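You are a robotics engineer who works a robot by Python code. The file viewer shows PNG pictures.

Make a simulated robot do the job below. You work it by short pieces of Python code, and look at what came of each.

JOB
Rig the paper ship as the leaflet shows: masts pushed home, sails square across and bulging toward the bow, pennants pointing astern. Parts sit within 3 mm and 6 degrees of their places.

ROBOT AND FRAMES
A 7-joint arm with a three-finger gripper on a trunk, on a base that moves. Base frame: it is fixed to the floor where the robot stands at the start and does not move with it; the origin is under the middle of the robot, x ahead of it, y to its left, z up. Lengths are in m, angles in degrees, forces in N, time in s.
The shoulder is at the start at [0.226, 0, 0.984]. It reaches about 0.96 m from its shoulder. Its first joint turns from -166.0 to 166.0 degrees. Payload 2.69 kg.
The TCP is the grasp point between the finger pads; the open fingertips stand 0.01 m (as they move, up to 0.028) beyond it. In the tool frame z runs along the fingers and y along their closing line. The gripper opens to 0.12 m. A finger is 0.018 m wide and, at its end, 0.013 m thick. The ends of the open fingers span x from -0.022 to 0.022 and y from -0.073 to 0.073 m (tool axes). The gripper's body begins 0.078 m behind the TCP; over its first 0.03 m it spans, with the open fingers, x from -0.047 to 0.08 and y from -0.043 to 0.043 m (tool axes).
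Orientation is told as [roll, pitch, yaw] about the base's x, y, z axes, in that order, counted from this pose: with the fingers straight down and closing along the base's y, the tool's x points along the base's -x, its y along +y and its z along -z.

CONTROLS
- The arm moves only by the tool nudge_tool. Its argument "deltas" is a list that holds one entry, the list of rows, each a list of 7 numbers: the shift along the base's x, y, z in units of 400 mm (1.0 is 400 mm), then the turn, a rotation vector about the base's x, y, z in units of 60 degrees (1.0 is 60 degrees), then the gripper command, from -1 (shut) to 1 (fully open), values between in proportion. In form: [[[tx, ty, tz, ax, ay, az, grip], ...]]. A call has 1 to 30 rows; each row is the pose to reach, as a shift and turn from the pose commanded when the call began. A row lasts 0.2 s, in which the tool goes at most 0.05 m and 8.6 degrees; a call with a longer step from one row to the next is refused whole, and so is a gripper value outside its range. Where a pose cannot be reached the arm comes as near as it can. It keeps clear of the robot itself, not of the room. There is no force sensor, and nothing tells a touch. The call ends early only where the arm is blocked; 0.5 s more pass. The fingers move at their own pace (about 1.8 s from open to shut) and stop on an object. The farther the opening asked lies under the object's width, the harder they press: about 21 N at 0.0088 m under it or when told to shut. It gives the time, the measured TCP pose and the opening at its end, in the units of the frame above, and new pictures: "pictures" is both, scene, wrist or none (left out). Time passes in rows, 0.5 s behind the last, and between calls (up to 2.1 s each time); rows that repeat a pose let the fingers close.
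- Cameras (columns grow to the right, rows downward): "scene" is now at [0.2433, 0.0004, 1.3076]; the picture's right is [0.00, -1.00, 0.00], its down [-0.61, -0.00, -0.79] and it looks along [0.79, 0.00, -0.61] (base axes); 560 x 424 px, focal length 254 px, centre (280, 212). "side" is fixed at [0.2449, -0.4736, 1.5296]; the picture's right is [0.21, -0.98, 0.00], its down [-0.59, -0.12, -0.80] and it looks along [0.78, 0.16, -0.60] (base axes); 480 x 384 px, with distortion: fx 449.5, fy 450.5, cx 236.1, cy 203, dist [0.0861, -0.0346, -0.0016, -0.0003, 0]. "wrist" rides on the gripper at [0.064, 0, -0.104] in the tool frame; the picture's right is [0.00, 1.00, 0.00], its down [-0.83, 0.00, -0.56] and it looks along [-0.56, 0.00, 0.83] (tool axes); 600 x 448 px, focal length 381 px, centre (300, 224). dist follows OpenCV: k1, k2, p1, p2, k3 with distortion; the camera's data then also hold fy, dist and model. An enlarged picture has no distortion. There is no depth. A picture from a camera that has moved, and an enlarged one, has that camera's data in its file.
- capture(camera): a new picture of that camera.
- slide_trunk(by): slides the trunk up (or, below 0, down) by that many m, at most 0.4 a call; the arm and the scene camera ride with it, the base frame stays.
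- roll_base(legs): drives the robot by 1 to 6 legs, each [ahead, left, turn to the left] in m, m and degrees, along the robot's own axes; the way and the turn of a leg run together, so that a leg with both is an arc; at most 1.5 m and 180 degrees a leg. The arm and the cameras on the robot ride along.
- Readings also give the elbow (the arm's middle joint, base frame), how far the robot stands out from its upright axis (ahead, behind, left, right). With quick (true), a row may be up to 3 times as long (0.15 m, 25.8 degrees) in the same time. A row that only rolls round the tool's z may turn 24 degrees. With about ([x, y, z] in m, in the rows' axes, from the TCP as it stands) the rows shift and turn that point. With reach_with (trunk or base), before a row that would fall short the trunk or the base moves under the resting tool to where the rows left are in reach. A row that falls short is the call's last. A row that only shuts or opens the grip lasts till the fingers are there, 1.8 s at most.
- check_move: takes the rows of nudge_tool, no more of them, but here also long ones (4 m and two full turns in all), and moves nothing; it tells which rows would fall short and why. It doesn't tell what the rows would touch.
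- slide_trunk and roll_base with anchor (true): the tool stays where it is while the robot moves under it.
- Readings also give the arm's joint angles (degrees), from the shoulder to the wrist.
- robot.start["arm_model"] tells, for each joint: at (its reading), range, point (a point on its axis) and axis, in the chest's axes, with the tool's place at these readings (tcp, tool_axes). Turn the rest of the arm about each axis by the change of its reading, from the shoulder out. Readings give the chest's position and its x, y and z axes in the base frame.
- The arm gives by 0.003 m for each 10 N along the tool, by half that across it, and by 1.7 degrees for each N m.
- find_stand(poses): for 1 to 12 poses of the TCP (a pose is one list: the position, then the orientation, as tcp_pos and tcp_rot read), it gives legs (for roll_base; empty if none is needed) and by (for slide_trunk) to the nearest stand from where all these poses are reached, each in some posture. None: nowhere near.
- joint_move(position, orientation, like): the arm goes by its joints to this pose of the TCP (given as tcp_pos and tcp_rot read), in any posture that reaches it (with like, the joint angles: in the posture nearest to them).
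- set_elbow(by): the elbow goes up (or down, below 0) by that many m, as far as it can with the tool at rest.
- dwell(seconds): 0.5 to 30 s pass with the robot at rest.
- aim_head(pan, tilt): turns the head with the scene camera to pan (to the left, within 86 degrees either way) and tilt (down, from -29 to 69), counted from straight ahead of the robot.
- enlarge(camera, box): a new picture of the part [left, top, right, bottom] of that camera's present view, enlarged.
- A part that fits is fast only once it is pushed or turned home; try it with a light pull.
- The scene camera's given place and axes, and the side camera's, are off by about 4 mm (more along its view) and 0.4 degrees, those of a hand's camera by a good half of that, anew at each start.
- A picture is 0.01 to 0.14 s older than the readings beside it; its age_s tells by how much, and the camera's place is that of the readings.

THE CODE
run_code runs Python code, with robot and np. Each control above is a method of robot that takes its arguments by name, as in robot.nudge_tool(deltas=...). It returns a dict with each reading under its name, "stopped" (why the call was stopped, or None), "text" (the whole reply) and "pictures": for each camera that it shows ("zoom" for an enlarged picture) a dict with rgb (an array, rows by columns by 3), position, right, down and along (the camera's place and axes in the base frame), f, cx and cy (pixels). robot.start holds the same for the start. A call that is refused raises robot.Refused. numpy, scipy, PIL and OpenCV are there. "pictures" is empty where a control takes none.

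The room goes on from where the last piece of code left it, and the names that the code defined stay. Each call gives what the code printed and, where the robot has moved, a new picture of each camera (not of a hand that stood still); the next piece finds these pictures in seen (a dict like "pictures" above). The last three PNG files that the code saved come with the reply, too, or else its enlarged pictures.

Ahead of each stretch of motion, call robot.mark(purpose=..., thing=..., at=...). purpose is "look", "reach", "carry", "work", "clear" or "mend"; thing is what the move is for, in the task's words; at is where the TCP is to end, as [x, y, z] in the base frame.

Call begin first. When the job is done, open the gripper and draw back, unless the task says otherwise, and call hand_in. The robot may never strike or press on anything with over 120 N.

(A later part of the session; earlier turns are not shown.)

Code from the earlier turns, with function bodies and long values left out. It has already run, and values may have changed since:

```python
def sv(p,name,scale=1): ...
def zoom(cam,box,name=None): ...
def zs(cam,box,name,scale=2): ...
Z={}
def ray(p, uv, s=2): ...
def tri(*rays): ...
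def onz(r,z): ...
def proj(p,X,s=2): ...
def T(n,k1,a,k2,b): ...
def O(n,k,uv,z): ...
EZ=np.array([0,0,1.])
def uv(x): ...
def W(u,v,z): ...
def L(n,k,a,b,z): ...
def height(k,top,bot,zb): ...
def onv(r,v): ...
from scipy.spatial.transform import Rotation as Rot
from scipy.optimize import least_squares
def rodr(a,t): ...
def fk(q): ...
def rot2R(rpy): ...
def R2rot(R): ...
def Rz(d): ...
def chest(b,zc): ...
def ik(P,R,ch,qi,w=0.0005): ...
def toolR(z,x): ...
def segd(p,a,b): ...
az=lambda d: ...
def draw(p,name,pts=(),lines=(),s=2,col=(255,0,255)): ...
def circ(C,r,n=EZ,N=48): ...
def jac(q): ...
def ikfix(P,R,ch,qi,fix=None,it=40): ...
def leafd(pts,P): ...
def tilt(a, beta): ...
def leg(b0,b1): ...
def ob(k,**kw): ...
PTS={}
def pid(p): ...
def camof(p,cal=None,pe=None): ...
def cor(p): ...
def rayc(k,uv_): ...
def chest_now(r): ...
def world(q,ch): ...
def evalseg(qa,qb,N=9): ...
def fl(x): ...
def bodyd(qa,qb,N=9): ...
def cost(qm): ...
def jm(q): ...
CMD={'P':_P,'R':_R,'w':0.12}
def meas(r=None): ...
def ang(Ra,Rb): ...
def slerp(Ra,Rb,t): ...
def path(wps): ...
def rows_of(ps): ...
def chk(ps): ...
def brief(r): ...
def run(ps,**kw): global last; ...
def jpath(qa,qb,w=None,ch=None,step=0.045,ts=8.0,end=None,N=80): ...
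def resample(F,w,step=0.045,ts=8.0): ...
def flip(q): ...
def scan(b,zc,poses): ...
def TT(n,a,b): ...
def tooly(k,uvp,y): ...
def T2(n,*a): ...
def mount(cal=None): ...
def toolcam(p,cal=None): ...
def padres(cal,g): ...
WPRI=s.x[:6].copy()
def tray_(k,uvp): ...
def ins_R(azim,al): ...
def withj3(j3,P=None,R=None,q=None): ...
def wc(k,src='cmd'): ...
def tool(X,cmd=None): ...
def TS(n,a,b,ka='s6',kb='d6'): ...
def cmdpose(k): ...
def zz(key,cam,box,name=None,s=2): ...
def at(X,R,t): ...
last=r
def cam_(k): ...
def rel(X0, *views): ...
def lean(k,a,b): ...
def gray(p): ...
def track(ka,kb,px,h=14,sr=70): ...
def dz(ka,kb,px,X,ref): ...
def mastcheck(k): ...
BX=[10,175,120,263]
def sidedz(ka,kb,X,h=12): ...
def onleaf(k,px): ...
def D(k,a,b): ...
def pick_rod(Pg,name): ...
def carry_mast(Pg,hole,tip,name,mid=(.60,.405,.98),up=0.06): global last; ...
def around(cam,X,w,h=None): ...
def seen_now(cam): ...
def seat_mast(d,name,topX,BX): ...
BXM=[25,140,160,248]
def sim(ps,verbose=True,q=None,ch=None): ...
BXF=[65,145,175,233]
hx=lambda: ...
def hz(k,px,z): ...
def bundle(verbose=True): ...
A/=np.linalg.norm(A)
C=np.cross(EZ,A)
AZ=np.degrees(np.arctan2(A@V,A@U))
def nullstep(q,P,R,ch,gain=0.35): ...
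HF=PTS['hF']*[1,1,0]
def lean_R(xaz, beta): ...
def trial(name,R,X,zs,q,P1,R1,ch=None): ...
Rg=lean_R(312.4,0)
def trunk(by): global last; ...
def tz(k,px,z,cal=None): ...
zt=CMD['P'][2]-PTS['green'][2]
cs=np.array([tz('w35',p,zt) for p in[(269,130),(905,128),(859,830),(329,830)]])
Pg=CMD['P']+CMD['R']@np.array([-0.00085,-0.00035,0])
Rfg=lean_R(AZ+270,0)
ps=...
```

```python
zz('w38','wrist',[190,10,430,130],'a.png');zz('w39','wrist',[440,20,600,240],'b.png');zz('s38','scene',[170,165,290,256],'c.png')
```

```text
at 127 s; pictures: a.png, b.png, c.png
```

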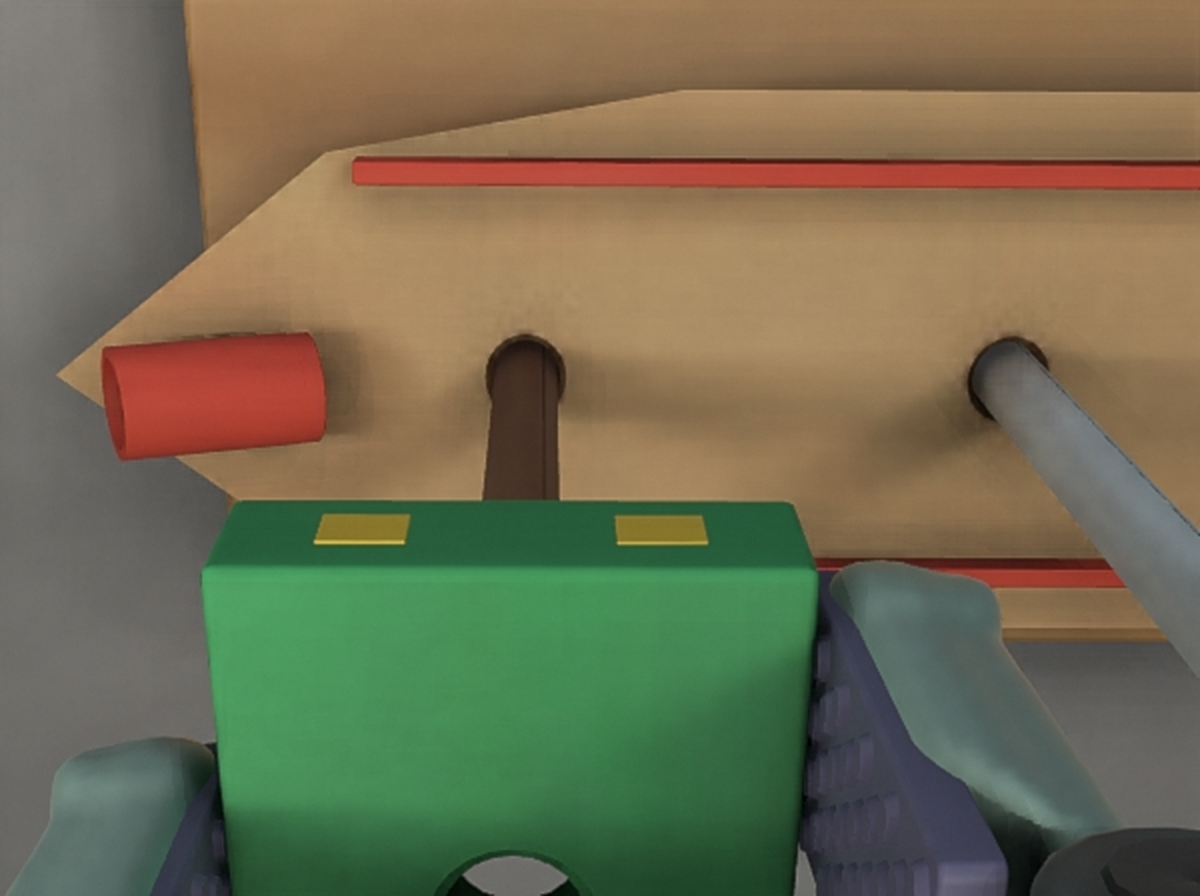

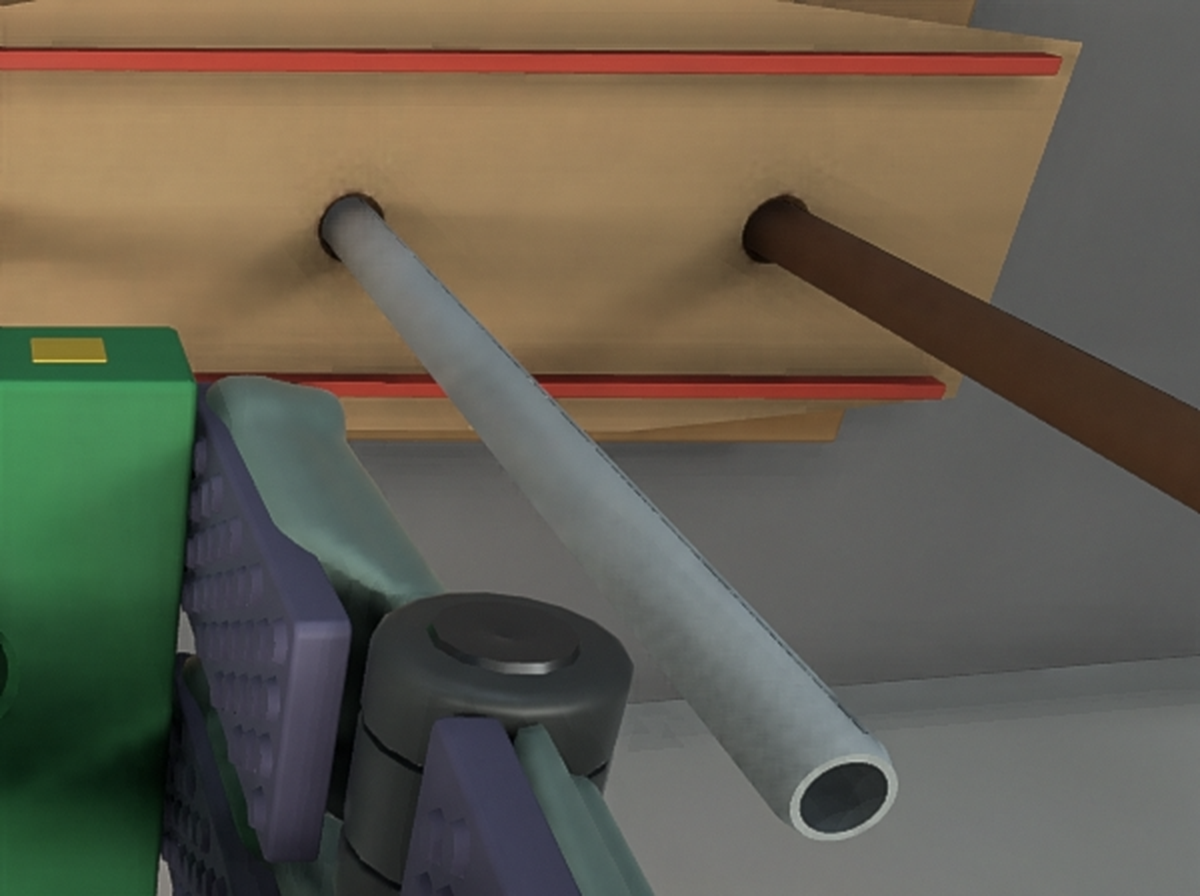

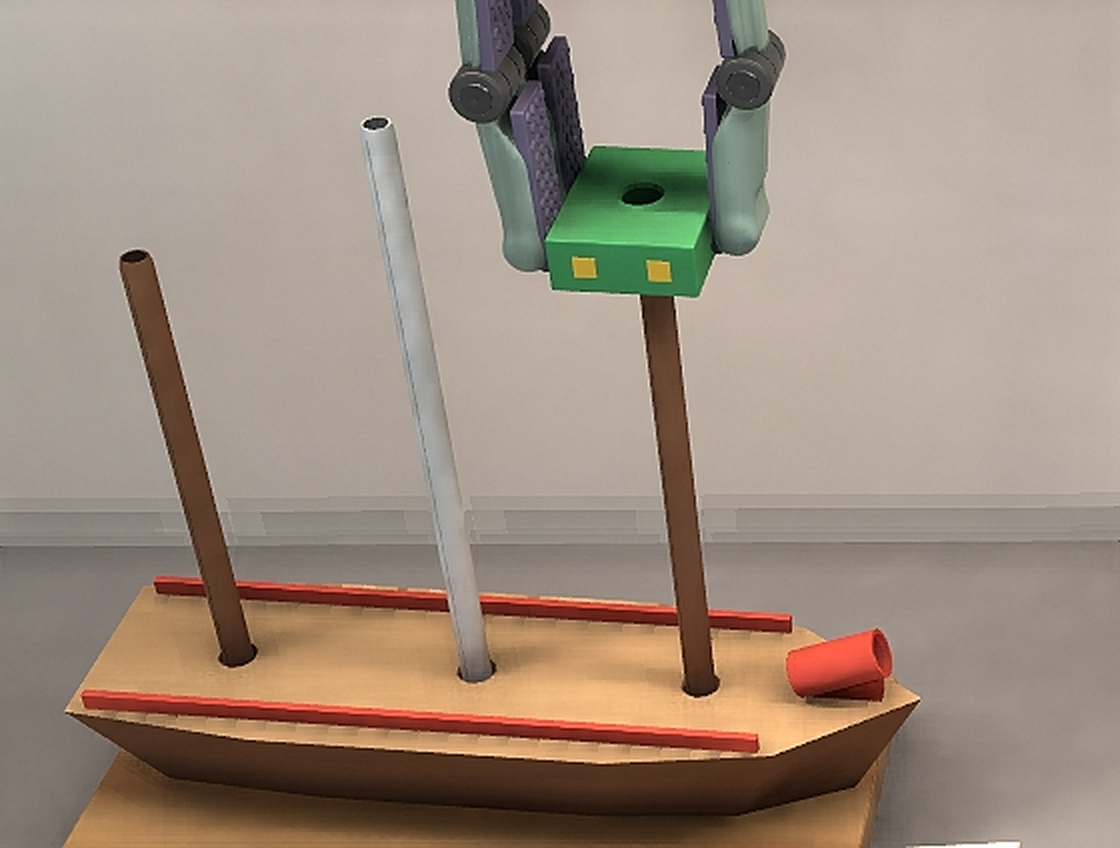

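```python
SO=(PTS['hA']+PTS['hM']+PTS['hF'])/3;SO=SO+A*((PTS['hM']-SO)@A);SO[2]=0.8605
SR=np.c_[A,C,EZ]
def shipc(X): return SR.T@(X-SO)
SP=np.array([shipc(PTS['hA'])[0],shipc(PTS['hF'])[0],shipc(PTS['bow'])[0],shipc(PTS['stR'])[0],shipc(PTS['stR'])[1],0.1477,0.1943]);print(SP)
def shippts(sp=None):
    a,f,b,s,w,h1,h2=SP if sp is None else sp
    L=dict(hA=(a,0,0),hM=(0,0,0),hF=(f,0,0),bow=(b,0,0),stR=(s,w,0),stL=(s,-w,0),tA=(a,0,h1),tM=(0,0,h2),tF=(f,0,h1))
    return {k:SO+SR@np.array(v) for k,v in L.items()}
PSIG={'wrist':(0.002,0.3),'scene':(0.0012,0.1),'side':(0.0005,0.05)}
def locate(obs,part,X0,R0=None,upd=False,tilt=0.4,yaw=3):
    # obs: {key:{name:pixel}}; part: {name:local point}; returns the part's origin and axes
    global SP,LASTCAM
    R0=SR if R0 is None else R0
    cams=sorted({Z[k]['cam'] for k in obs});base={k:cam_(k) for k in obs}
    def cam(k,e):
        p=base[k];R=np.c_[p['right'],p['down'],p['along']];q=dict(p);R2_=R@Rot.from_rotvec(e[3:]).as_matrix()
        q.update(position=p['position']+R@e[:3],right=R2_[:,0],down=R2_[:,1],along=R2_[:,2]);return q
    def f(x,show=False):
        pts=shippts(SP+x[6:13]);Rp_=Rot.from_rotvec(x[3:6]).as_matrix()@R0
        pts.update({n:X0+x[:3]+Rp_@np.array(v) for n,v in part.items()});r=[]
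        for k,o in obs.items():
            i=13+6*cams.index(Z[k]['cam']);c=cam(k,x[i:i+6])
            for n,px in o.items():
                e=proj(c,pts[n])-px;r.append(e/(2.0 if Z[k]['cam']=='wrist' else 1.0))
                if show and np.abs(e).max()>3:print('  out',k,n,np.round(e,1))
        r+=[x[:3]/0.02,np.degrees(x[3:5])/tilt,[np.degrees(x[5])/yaw],x[6:13]/0.0003]
        for j,c in enumerate(cams):r+=[x[13+6*j:16+6*j]/PSIG[c][0],np.degrees(x[16+6*j:19+6*j])/PSIG[c][1]]
        return np.concatenate(r)
    s=least_squares(f,np.zeros(13+6*len(cams)),x_scale=0.001,loss='soft_l1',f_scale=2);x=s.x;f(x,True)
    cov=np.linalg.inv(s.jac.T@s.jac)
    if upd:SP=SP+x[6:13]
    LASTCAM={k:cam(k,x[13+6*cams.index(Z[k]['cam']):][:6]) for k in obs}
    X=X0+x[:3];Rp_=Rot.from_rotvec(x[3:6]).as_matrix()@R0
    rv=np.degrees(Rot.from_matrix(SR.T@Rp_).as_rotvec())
    print('part in ship mm',np.round(shipc(X)*1000,2),'sd',np.round(np.sqrt(np.diag(SR.T@cov[:3,:3]@SR))*1000,2),'rot deg',np.round(rv,2),'ship',np.round((SP if upd else SP+x[6:13])*1000,1))
    if 'wrist' in cams:
        k=[k for k in obs if Z[k]['cam']=='wrist'][0];print('  hand camera true-cmd (a,c,z) mm',np.round(SR.T@(LASTCAM[k]['position']-base[k]['position'])*1000,1),np.round(np.degrees(x[13+6*cams.index('wrist'):][3:6]),2))
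    return X,Rp_
gl,gw,gh=0.01975,0.02565,0.0145
part=dict(o=(0,0,0),nl=(-gl,-gw,0),nr=(gl,-gw,0),fl=(-gl,gw,0),fr=(gl,gw,0))
obs={'w37':dict(o=(588,464),nl=(918,73),nr=(249,73),fl=(863,777),fr=(317,777)),
'w38':dict(bow=(57,375),hF=(526,376),hM=(1008,379)),'w39':dict(hA=(775,229),stR=(1083,42),tM=(843,797),hM=(352,227)),
's37':dict(o=(528,434),nl=(403,492),nr=(597,503),fl=(464,373),tM=(184,343)),'s38':dict(tM=(376,123),tA=(135,256),hA=(238,655),hM=(476,670),hF=(701,684),bow=(920,700),stR=(65,712)),
'd37':dict(o=(457,403),nl=(379,500),nr=(608,448),fr=(529,313),tM=(16,408))}
X,Rx=locate(obs,part,HF+1.04*EZ,upd=True)
print('in tool',tool(X)*1000)
```

```text
[-0.0781  0.072   0.1415 -0.1218 -0.0308  0.1477  0.1943]
part in ship mm [ 71.28  -1.77 177.06] sd [0.13 0.25 0.27] rot deg [0.04 0.29 0.19] ship [ -77.9   72.   141.6 -121.8  -30.9  147.9  194.2]
  hand camera true-cmd (a,c,z) mm [-1.2 -3.4 -3.9] [-0.15  0.14 -0.16]
in tool [ 1.6398  0.6813 18.4448]
at 127 s; pictures: none, as the robot has not moved
```

```python
def align(X,Rx,target,yaw=True):
    # commanded pose that puts the part's origin on the target and squares it with the ship
    rv=Rot.from_matrix(Rx@SR.T).as_rotvec();dR=Rot.from_rotvec([0,0,-rv[2] if yaw else 0]).as_matrix()
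    return target+dR@(CMD['P']-X),dR@CMD['R']
SPt=shippts()
Pt_,Rt_=align(X,Rx,SPt['tF']+gh*EZ)   # cabin's bottom level with the mast top
robot.mark(purpose='carry',thing='green cabin',at=fl(Pt_-0.103*EZ))
run(path([(Pt_+0.004*EZ,Rt_,None,0.006),(Pt_+0.002*EZ,None,None,0.002),(Pt_-0.004*EZ,None,None,0.002),(Pt_-0.028*EZ,None,None,0.006)]))
zz('d40','side',BXF,'a.png',1);print('fore top',track('d28','d40',(437,217),h=7,sr=20))
zz('w40','wrist',[185,100,405,265],'b.png',1)
```

```text
t 129.8 tcp [0.3897 0.4627 1.0127] dev mm(u,v,z) [-1.4 -3.  -0.7] rot dev 0.28 w 0.04 q [27.9, 112.6, -86.5, 71.1, 110.4, -100.1, 51.6] elbow [0.6168 0.1932 1.171 ] chest z 1.031 stopped None
fore top (array([-1.2602, -0.4397]), np.float32(0.91954696))
at 130 s; pictures: scene, wrist, side, a.png, b.png
```

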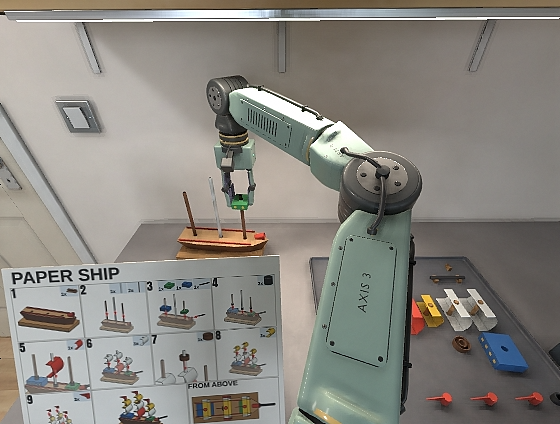

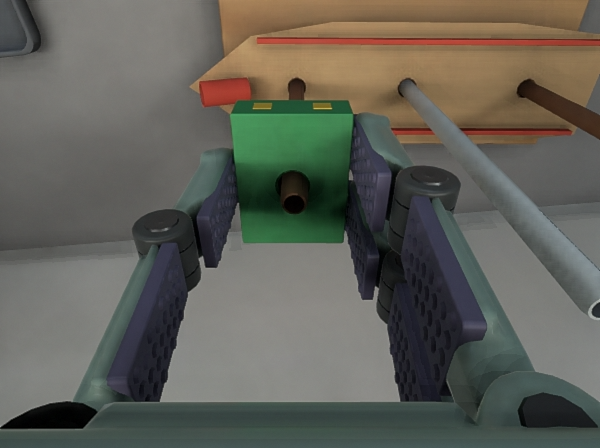

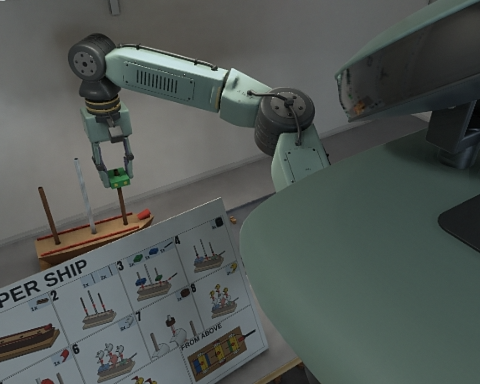

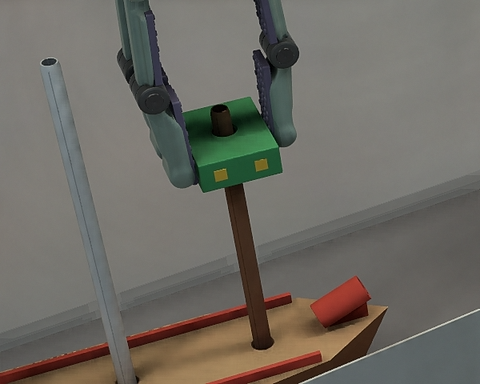

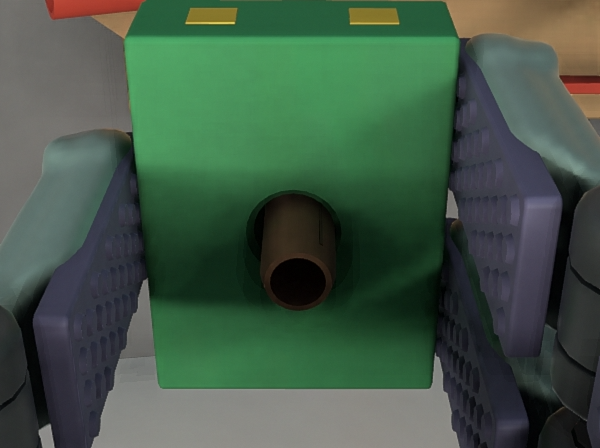

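```python
print('hole',tz('w40',(588,464),0.0156),'corners',tz('w37',(918,73),0.0156)-tz('w37',(249,73),0.0156))
for zt in[0.001,0.0021,0.003]:print('mast top',tz('w40',(596,568),zt),'dia',np.linalg.norm(tz('w40',(530,568),zt)-tz('w40',(662,568),zt)))
```

```text
hole [-0.017  -0.2749 15.6   ] corners [ 0.0129 39.2623  0.    ]
mast top [0.7214 0.4205 1.    ] dia 7.855824552157295
mast top [0.069  0.4031 2.1   ] dia 7.937276323293307
mast top [-0.4647  0.3889  3.    ] dia 8.003918681495497
at 130 s; pictures: none, as the robot has not moved
```

```python
Pt_=Pt_+CMD['R']@np.array([0,0.0006,0])
run(path([(Pt_-0.036*EZ,None,None,0.008),(Pt_-0.095*EZ,None,None,0.012),(Pt_-0.102*EZ,None,None,0.004)]))
zz('d41','side',BXF,'a.png',1);print('fore top',track('d28','d41',(437,217),h=7,sr=20))
zz('w41','wrist',[150,50,450,274],'b.png')
```

```text
t 131.9 tcp [0.3902 0.4657 0.9389] dev mm(u,v,z) [-0.3 -0.1 -0.5] rot dev 0.28 w 0.04 q [29.8, 107.1, -89.7, 77.7, 106.5, -93.8, 54.4] elbow [0.6369 0.2011 1.139 ] chest z 1.0341 stopped None
fore top (array([26.    , 23.8316]), np.float32(0.6472228))
at 132 s; pictures: scene, wrist, side, a.png, b.png
```

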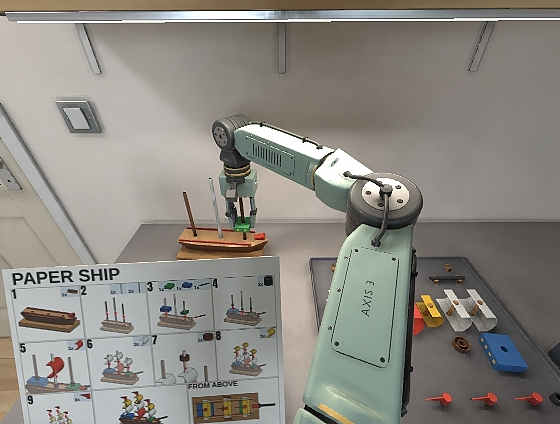

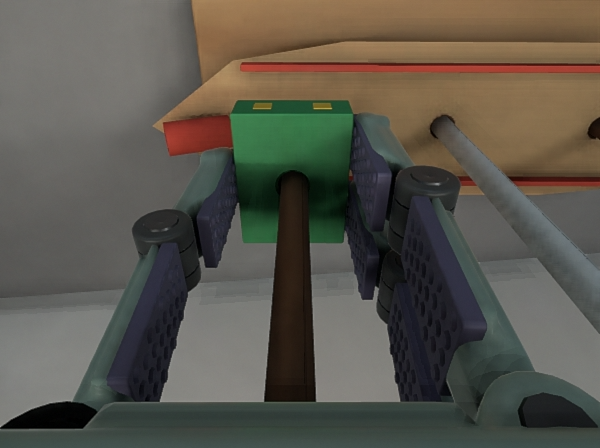

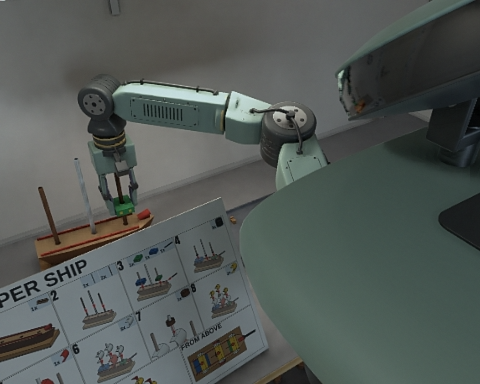

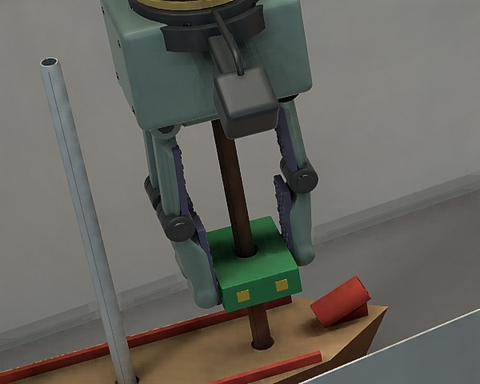

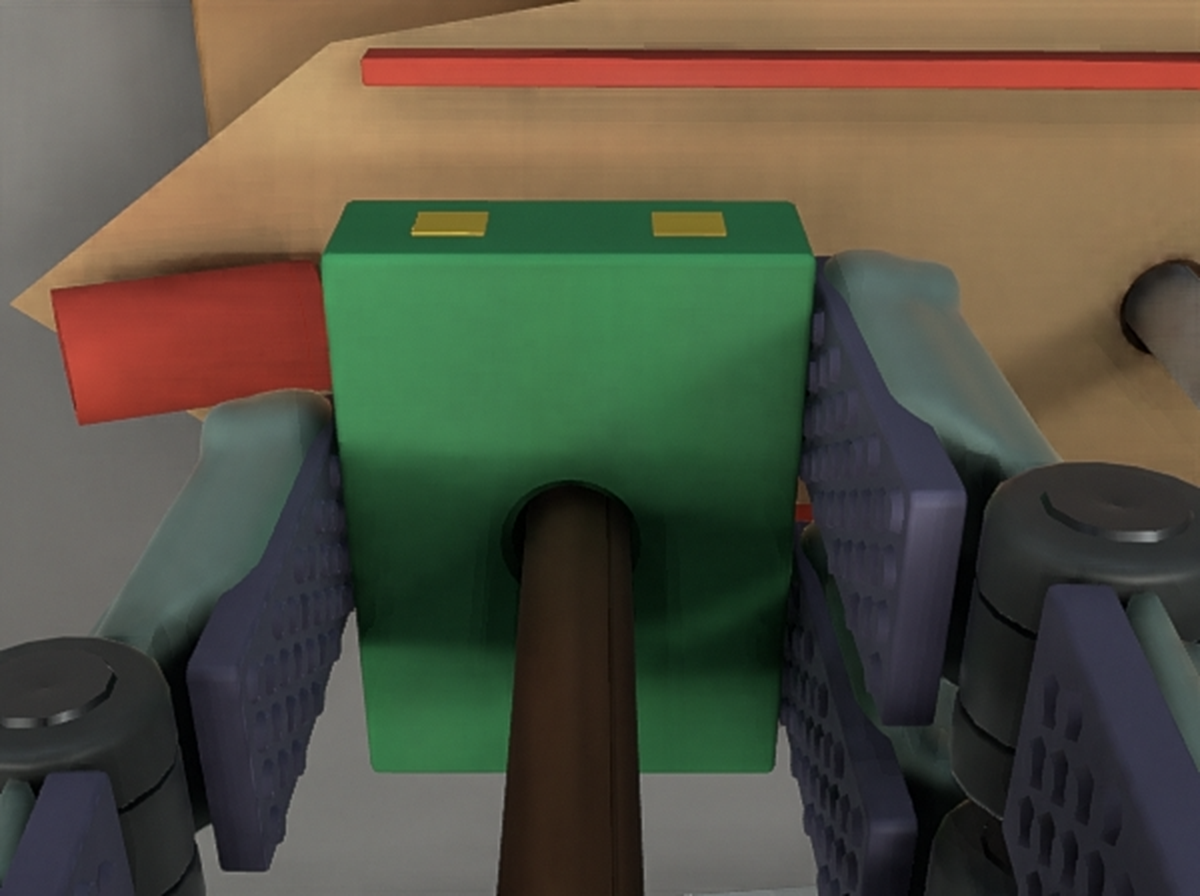

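```python
robot.mark(purpose='clear',thing='green cabin',at=fl(HF+1.05*EZ))
run(path([(None,None,0.046),(None,None,None)]))
zz('w42','wrist',[150,50,450,274],'b.png',1);zz('d42','side',[85,180,165,244],'a.png')
```

```text
t 132.6 tcp [0.3902 0.4657 0.9389] dev mm(u,v,z) [-0.3 -0.1 -0.5] rot dev 0.28 w 0.0454 q [29.8, 107.1, -89.7, 77.7, 106.5, -93.8, 54.4] elbow [0.6369 0.2011 1.139 ] chest z 1.0341 stopped None
at 133 s; pictures: scene, wrist, side, b.png, a.png
```

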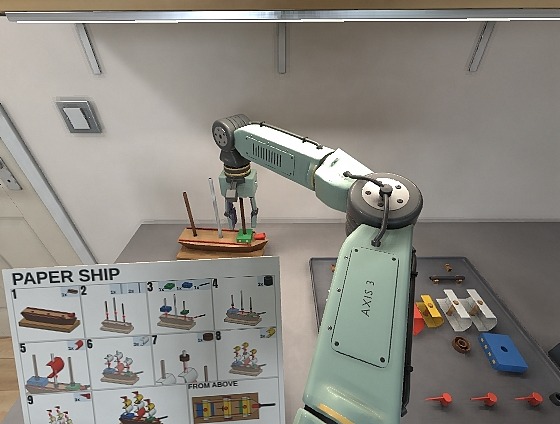

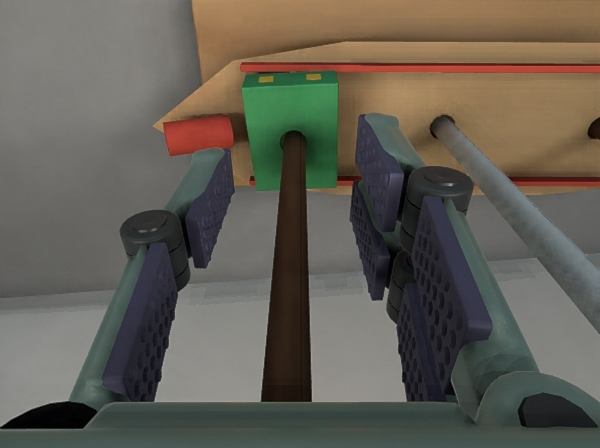

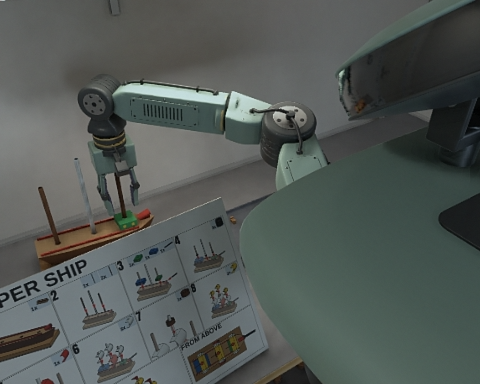

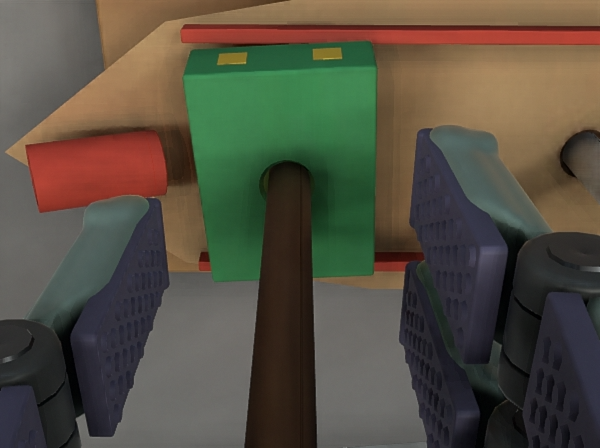

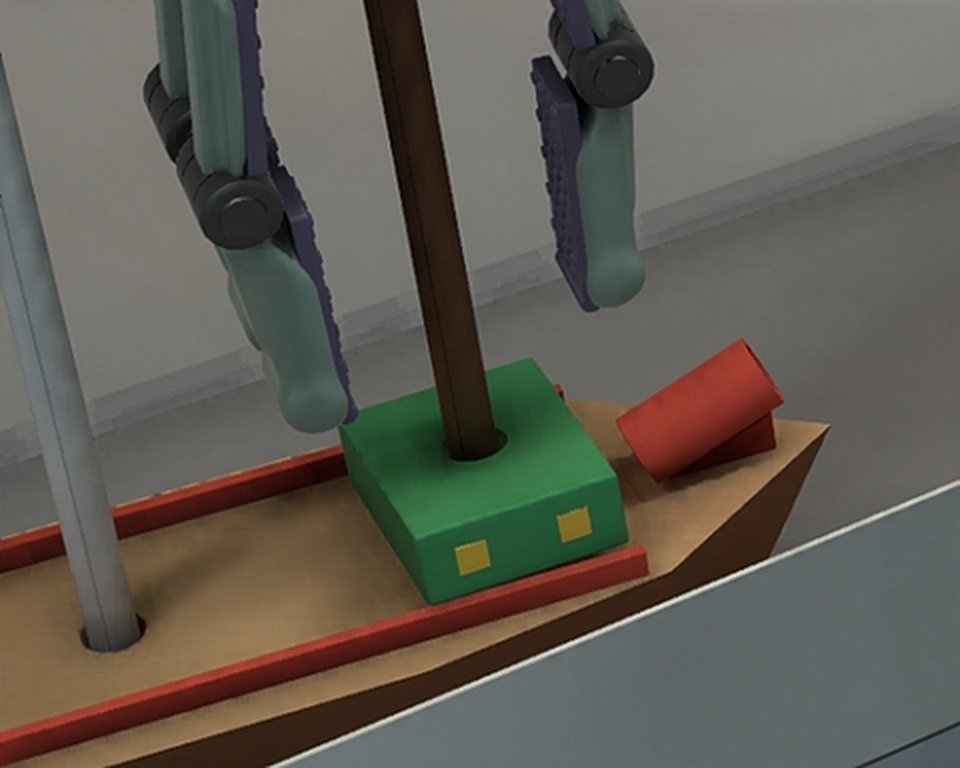

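```python
def mastedge(k,name,zs):
    # lateral offset (mm, to the picture's right) of the mast's middle from its model axis
    c=cam_(k);im=Z[k]['rgb'].astype(np.float32);out=[]
    from scipy.ndimage import map_coordinates as mc
    for z in zs:
        X=shippts()['h'+name]+z*EZ;p=proj(c,X,1);t=proj(c,X+0.001*EZ,1)-p;t/=np.linalg.norm(t);n=np.array([-t[1],t[0]]);n*=np.sign(n[0])
        pm=c['f']/((X-c['position'])@c['along'])/1000;s=np.arange(-8,8,0.05)
        prof=np.mean([[mc(im[...,ch_],[p[1]-.5+n[1]*s*pm+t[1]*o,p[0]-.5+n[0]*s*pm+t[0]*o],order=1) for ch_ in range(3)] for o in range(-4,5)],0)
        g=np.linalg.norm(np.gradient(prof,axis=1),axis=0);g=np.convolve(g,np.ones(9)/9,'same')
        L=(s>-7)&(s<-2.5);R_=(s>2.5)&(s<7);l=s[L][g[L].argmax()];r_=s[R_][g[R_].argmax()];out.append((round((l+r_)/2,2),round(r_-l,1)))
    return out
zz('d43','side',BXF);zz('s43','scene',[200,175,300,251],'a.png')
for k in['d28','d32','d40','d41','d43']:print(k,mastedge(k,'F',[0.035,0.075,0.11,0.12]))
obs={'d42':dict(nl=(415,541),nr=(617,477),fr=(533,359),fl=(339,424),bow=(831,425),hM=(113,633)),'w42':dict(nr=(367,152),nl=(756,130),fl=(746,548),fr=(429,562),bow=(10,304))}
X,Rx=locate(obs,part,HF+0.88*EZ,tilt=3)
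```

```text
d28 [(np.float64(-0.2), np.float64(9.6)), (np.float64(-1.23), np.float64(7.5)), (np.float64(-1.0), np.float64(11.1)), (np.float64(-0.38), np.float64(9.6))]
d32 [(np.float64(-0.15), np.float64(9.7)), (np.float64(0.32), np.float64(11.4)), (np.float64(-0.3), np.float64(9.7)), (np.float64(-0.33), np.float64(9.6))]
d40 [(np.float64(-0.1), np.float64(9.6)), (np.float64(-0.18), np.float64(9.5)), (np.float64(2.1), np.float64(9.2)), (np.float64(0.22), np.float64(10.7))]
d41 [(np.float64(0.3), np.float64(5.6)), (np.float64(-0.33), np.float64(9.5)), (np.float64(-0.35), np.float64(9.6)), (np.float64(-0.38), np.float64(9.6))]
d43 [(np.float64(0.12), np.float64(9.5)), (np.float64(0.1), np.float64(9.6)), (np.float64(0.1), np.float64(9.6)), (np.float64(0.07), np.float64(9.6))]
part in ship mm [72.96  1.29 17.66] sd [0.22 0.51 0.48] rot deg [-6.97 -0.77  2.84] ship [ -77.9   72.   141.9 -121.8  -30.9  147.9  194.2]
  hand camera true-cmd (a,c,z) mm [ 0.2 -1.9 -3.7] [ 0.16  0.12 -0.13]
at 133 s; pictures: a.png
```

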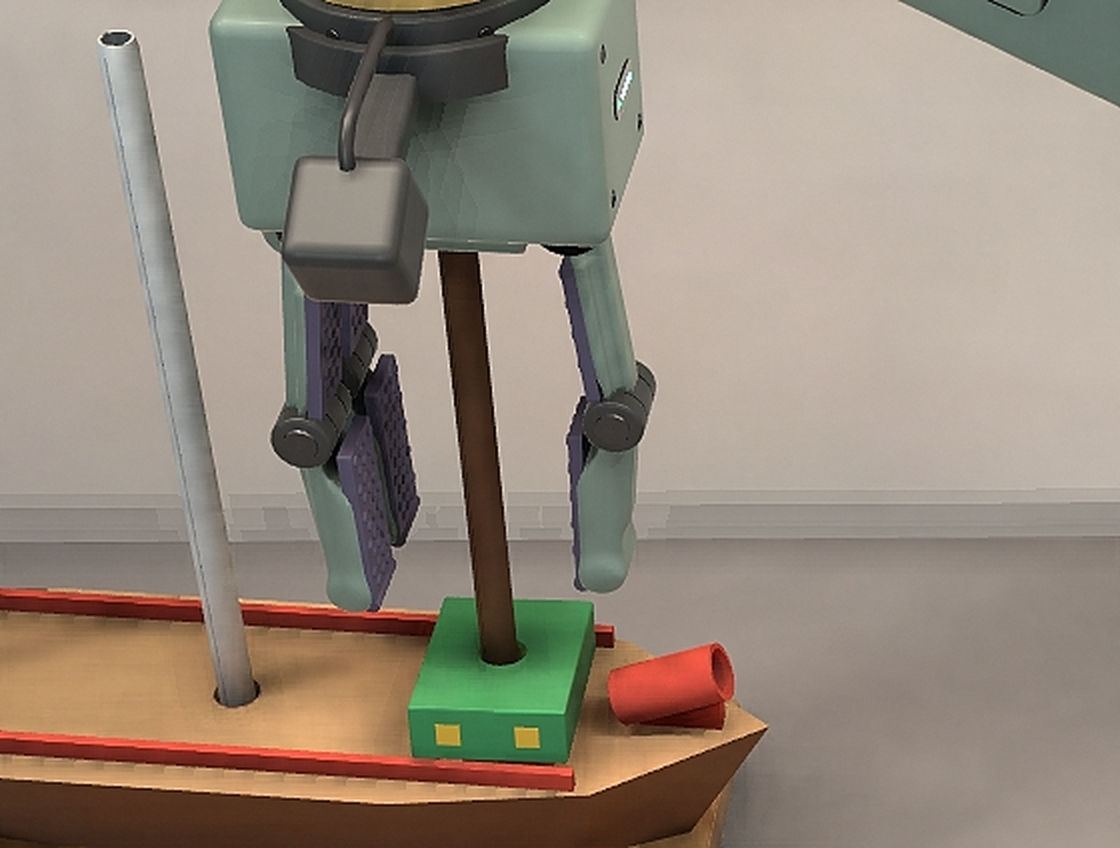

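```python
def shipX(a,c,z): return SO+SR@np.array([a,c,z])/1000
tipc=np.array([0,0,0.0265])
Rl=Rot.from_rotvec([0,0,np.radians(-0.2)]).as_matrix()@lean_R(AZ+270,30)
hoff=SR@np.array([0.0003,-0.0001,-0.0026])
T0=CMD['P']+CMD['R']@tipc;T1=shipX(72,0,14.5)-hoff
R0_=CMD['R'].copy()
F=[(at(T0,slerp(R0_,Rl,t),tipc),slerp(R0_,Rl,t)) for t in np.linspace(0,1,12)]
ps=resample(F,0.049,0.02,6)+[(at(T0+(T1+0.010*EZ-T0)*t,Rl,tipc),Rl,0.049) for t in[0.3,0.6,0.85,1]]
sim(ps+[(at(T1,Rl,tipc),Rl,0)])
print([tuple(np.round(tool(shippts()['tF']-hoff,(P,R))[[0,2]]*1000).tolist()) for P,R,w in ps+[(at(T1,Rl,tipc),Rl,0)]])
robot.mark(purpose='mend',thing='green cabin',at=fl(at(T1,Rl,tipc)))
run(ps)
zz('w44','wrist',[150,50,450,274],'b.png');zz('d44','side',[85,180,165,244],'a.png',1)
```

```text
sim: n 11 q [ 41. 107. -92. 110.  76. -76.  79.] elbow [0.6956 0.1676 1.1404] min elbow z 1.140 leaf 0.091 err 0.0000 wrist top 1.174 margin 14
[(-7.0, -71.0), (-16.0, -70.0), (-24.0, -69.0), (-32.0, -66.0), (-40.0, -63.0), (-48.0, -59.0), (-52.0, -66.0), (-56.0, -72.0), (-60.0, -77.0), (-62.0, -80.0), (-67.0, -89.0)]
t 134.9 tcp [0.3882 0.4503 0.9104] dev mm(u,v,z) [-0.4 -0.8 -0.1] rot dev 0.14 w 0.0489 q [41.3, 104.5, -88.0, 110.2, 74.8, -79.6, 78.3] elbow [0.6975 0.1702 1.1249] chest z 1.0346 stopped None
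at 135 s; pictures: scene, wrist, side, b.png, a.png
```

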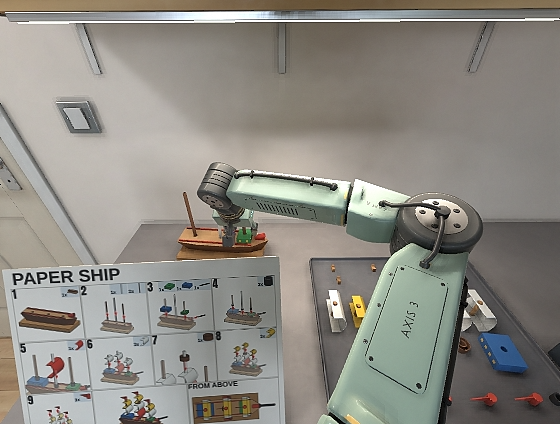

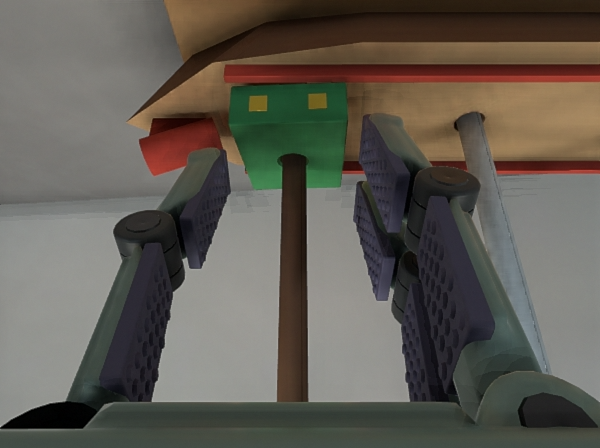

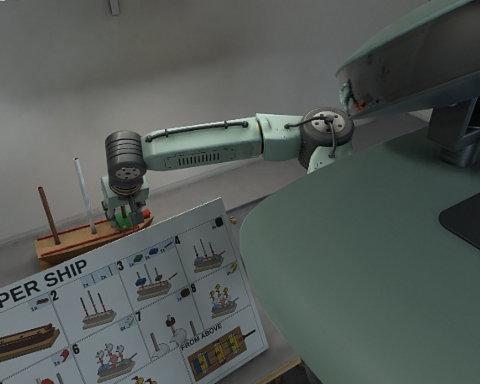

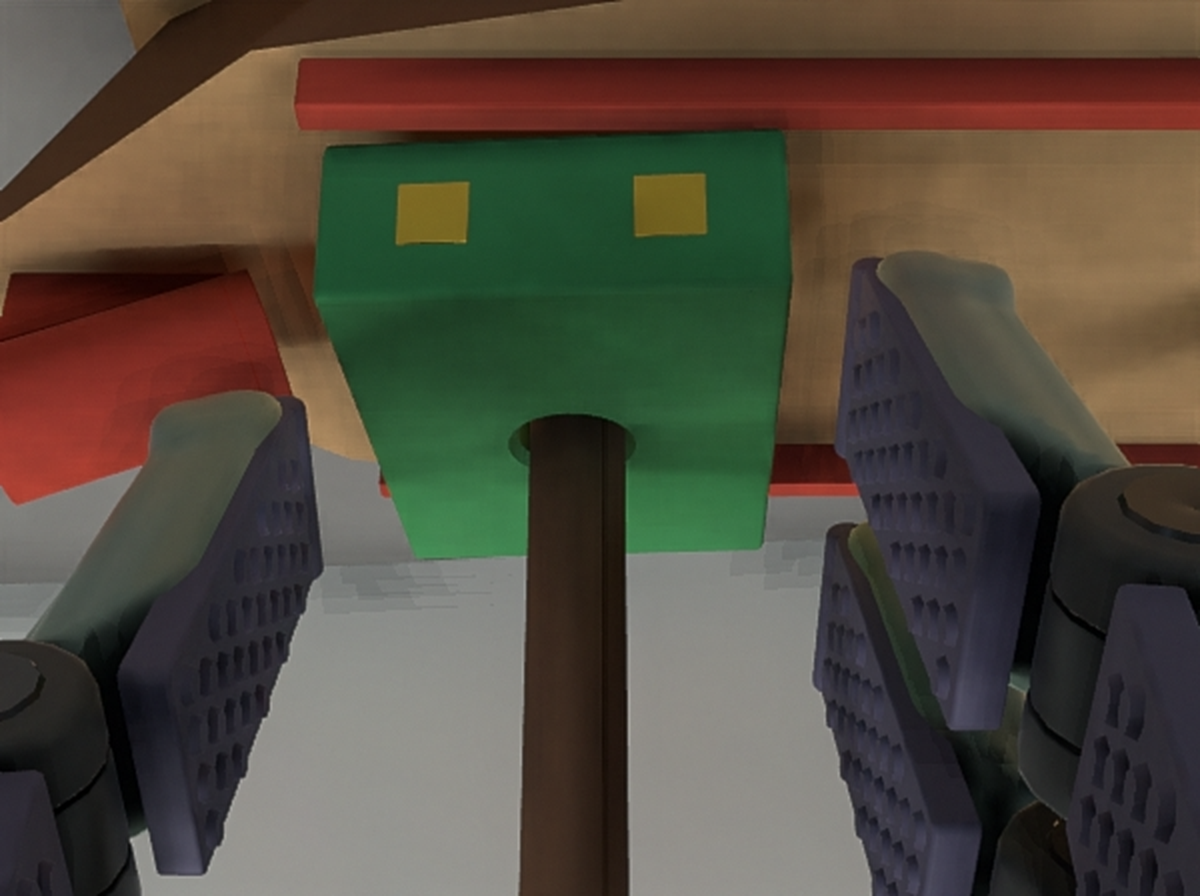

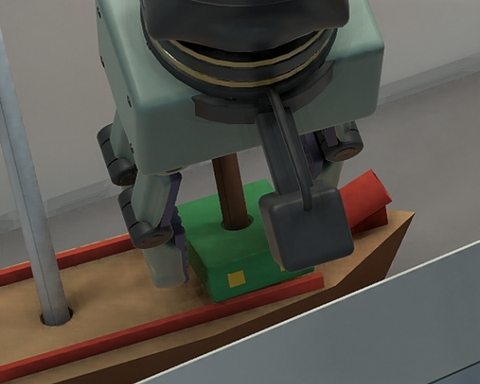

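```python
import inspect
print(CMD['P'], uv(CMD['P']), CMD['w'])
print(uv(at(T1,Rl,tipc)), tipc, T1, shipc(T1))
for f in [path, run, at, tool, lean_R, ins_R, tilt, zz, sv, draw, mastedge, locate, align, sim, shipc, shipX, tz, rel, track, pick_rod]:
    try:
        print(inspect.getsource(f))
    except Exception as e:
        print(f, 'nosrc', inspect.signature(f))
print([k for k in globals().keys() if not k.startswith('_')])
```

```text
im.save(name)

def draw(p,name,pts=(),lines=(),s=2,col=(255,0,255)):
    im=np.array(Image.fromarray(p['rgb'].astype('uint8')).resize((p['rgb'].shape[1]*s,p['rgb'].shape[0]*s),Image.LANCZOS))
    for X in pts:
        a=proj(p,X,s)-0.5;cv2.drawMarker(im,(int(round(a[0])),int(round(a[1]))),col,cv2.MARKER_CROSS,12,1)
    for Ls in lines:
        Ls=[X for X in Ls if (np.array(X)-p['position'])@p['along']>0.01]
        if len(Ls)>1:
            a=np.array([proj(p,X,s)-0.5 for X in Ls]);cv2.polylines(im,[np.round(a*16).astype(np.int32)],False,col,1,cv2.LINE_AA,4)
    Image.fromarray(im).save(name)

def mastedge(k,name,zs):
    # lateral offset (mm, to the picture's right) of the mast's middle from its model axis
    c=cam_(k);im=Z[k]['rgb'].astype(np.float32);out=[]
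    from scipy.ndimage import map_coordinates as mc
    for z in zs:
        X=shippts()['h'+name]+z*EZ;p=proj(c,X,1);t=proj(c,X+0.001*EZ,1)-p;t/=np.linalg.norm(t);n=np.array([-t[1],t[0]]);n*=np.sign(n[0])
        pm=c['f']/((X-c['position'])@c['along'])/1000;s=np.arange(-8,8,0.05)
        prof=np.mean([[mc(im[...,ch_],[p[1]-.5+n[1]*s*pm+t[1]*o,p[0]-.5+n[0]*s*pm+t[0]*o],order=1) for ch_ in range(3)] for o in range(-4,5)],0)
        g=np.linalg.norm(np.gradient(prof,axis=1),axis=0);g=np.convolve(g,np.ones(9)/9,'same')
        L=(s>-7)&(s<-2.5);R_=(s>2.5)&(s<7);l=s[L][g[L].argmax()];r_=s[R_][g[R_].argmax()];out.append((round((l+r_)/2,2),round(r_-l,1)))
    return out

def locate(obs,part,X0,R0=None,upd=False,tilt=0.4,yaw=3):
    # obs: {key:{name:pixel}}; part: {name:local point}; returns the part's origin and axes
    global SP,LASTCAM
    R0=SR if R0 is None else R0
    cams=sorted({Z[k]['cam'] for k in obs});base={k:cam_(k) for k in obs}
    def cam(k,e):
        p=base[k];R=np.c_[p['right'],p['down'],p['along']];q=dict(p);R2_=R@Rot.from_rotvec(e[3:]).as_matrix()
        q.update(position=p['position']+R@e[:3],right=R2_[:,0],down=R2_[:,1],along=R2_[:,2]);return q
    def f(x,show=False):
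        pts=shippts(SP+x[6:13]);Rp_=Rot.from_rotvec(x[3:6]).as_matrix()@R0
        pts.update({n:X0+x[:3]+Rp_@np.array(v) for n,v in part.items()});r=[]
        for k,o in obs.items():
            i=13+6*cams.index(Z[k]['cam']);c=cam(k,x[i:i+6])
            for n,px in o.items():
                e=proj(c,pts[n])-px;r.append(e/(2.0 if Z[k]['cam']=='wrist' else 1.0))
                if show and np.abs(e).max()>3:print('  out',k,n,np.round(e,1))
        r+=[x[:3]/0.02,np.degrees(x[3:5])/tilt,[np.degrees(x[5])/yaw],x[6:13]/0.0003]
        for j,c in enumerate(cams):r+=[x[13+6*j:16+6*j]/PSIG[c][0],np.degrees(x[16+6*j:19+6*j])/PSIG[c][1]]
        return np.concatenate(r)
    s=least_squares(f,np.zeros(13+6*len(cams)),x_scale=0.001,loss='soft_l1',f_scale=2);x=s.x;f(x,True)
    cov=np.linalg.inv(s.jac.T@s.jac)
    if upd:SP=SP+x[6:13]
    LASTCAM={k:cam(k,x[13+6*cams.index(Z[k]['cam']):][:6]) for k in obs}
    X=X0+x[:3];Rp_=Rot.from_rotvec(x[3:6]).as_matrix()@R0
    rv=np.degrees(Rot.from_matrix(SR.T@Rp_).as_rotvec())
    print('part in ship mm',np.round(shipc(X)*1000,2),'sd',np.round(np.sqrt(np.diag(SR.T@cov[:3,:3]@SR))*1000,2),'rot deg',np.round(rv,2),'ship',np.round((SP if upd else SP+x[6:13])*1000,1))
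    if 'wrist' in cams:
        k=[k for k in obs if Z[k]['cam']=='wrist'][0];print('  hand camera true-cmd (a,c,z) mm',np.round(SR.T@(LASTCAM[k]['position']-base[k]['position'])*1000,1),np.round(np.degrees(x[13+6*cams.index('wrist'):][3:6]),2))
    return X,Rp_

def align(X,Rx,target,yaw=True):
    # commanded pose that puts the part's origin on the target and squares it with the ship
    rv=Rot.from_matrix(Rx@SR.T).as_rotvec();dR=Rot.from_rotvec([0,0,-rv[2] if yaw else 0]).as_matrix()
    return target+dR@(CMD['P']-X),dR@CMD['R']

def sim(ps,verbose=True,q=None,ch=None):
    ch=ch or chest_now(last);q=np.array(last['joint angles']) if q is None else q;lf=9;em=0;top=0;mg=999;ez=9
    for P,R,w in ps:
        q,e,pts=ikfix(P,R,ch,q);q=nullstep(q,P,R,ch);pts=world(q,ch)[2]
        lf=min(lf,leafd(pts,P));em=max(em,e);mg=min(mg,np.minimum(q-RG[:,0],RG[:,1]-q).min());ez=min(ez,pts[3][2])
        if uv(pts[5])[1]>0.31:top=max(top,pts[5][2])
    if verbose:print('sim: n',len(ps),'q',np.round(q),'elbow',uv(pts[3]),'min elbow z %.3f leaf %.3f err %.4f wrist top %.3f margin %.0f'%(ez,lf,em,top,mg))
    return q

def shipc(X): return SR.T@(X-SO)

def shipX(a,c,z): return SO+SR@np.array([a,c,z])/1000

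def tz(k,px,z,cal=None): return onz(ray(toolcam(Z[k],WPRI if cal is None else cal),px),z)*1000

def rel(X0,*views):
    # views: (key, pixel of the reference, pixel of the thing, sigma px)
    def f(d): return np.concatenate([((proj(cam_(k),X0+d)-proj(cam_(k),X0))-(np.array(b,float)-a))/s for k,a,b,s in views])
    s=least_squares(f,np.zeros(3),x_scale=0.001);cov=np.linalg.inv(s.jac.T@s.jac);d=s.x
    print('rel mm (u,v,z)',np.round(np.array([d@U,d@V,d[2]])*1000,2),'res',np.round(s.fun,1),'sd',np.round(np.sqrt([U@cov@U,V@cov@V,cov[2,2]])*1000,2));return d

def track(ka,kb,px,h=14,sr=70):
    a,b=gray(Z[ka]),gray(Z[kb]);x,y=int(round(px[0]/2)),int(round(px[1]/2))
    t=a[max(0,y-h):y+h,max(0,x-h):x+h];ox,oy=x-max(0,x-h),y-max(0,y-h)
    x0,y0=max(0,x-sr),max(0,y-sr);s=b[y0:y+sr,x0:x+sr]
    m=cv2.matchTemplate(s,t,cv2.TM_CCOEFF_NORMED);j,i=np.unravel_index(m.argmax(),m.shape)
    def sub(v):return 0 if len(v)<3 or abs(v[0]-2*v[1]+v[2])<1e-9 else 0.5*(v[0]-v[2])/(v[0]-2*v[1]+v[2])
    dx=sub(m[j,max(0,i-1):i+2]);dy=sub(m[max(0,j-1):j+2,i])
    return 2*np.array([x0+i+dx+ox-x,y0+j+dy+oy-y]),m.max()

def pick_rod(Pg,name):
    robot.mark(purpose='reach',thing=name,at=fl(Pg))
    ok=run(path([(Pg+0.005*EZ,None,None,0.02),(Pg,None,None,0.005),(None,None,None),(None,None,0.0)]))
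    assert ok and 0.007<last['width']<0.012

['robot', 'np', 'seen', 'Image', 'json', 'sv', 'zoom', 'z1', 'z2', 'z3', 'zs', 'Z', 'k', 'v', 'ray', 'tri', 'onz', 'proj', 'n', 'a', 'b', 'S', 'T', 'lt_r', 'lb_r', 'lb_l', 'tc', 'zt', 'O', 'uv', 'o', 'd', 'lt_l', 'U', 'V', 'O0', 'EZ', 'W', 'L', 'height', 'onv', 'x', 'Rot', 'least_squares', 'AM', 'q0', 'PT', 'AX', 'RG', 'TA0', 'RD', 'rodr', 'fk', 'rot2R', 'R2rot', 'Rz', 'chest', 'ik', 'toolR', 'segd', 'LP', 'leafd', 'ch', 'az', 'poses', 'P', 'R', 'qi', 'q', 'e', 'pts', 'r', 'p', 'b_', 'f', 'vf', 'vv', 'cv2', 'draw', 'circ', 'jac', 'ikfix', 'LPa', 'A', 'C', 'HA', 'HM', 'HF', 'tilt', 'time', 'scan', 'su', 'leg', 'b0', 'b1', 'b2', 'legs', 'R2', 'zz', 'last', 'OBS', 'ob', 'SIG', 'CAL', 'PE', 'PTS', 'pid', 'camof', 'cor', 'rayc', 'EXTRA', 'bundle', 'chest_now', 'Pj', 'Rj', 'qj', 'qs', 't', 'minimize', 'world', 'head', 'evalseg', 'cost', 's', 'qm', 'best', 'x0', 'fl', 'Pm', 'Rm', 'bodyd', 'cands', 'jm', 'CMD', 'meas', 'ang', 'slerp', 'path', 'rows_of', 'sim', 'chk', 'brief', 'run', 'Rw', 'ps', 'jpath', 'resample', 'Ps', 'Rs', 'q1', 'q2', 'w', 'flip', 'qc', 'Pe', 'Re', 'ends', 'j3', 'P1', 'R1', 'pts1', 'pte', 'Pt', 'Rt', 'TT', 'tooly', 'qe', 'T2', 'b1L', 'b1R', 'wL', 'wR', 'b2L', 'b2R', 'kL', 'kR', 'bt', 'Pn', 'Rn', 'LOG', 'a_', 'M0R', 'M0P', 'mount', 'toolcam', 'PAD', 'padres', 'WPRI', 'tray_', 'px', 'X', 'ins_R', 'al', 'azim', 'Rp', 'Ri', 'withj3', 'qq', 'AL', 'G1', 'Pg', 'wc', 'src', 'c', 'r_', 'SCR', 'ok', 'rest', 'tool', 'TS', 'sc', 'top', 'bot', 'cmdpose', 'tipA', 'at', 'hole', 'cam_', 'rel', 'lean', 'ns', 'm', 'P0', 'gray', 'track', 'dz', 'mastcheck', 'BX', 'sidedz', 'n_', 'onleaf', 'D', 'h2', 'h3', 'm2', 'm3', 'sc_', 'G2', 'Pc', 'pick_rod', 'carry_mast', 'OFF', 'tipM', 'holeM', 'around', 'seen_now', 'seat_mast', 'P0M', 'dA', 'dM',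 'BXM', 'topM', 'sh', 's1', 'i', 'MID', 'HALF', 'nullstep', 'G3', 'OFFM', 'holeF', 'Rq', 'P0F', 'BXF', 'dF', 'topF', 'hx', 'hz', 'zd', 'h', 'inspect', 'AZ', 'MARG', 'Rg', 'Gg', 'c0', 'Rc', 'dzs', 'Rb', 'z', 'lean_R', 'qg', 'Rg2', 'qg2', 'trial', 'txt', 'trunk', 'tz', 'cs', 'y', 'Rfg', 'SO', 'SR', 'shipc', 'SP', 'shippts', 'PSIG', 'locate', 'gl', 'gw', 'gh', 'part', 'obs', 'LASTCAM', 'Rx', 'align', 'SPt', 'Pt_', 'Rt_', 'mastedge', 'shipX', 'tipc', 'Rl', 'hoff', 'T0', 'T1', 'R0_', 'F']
at 135 s; pictures: none, as the robot has not moved
```

```python
print(CMD['P'], uv(CMD['P']), CMD['w'])
print(uv(at(T1,Rl,tipc)), tipc, T1, shipc(T1), hoff)
```

```text
[ 0.9845 -0.0661  0.9105] [0.3886 0.4512 0.9105] 0.049
[0.3886 0.4512 0.9005] [0.     0.     0.0265] [ 0.9949 -0.058   0.8776] [0.0717 0.0001 0.0171] [ 0.0001 -0.0003 -0.0026]
at 135 s; pictures: none, as the robot has not moved
```

```python
print(BX,BXM,BXF)
sv(Z['w44'],'w44.png')
```

```text
[10, 175, 120, 263] [25, 140, 160, 248] [65, 145, 175, 233]
at 135 s; pictures: w44.png
```

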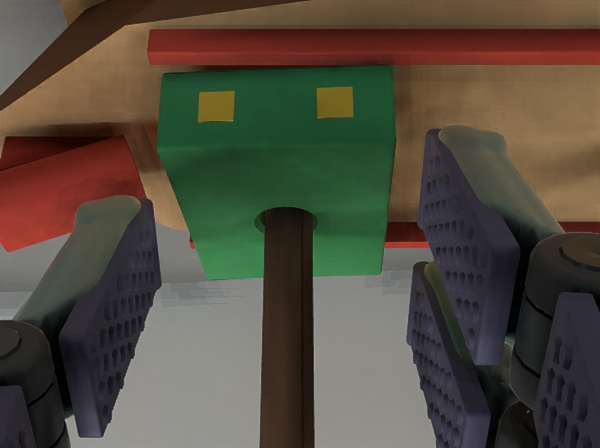

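```python
pS=cor(Z['s26']) if 's26' in Z else None
r=robot.capture(camera='scene');p=r['pictures']['scene'];c=proj(p,shipX(100,0,15),1);print(c)
zz('s45','scene',[int(c[0]-45),int(c[1]-34),int(c[0]+45),int(c[1]+34)],'s45.png')
zz('d45','side',BXF,'d45.png')
zz('w45','wrist',[0,0,300,224],'w45.png')
```

```text
[252.7659 234.5531]
at 135 s; pictures: s45.png, d45.png, w45.png
```

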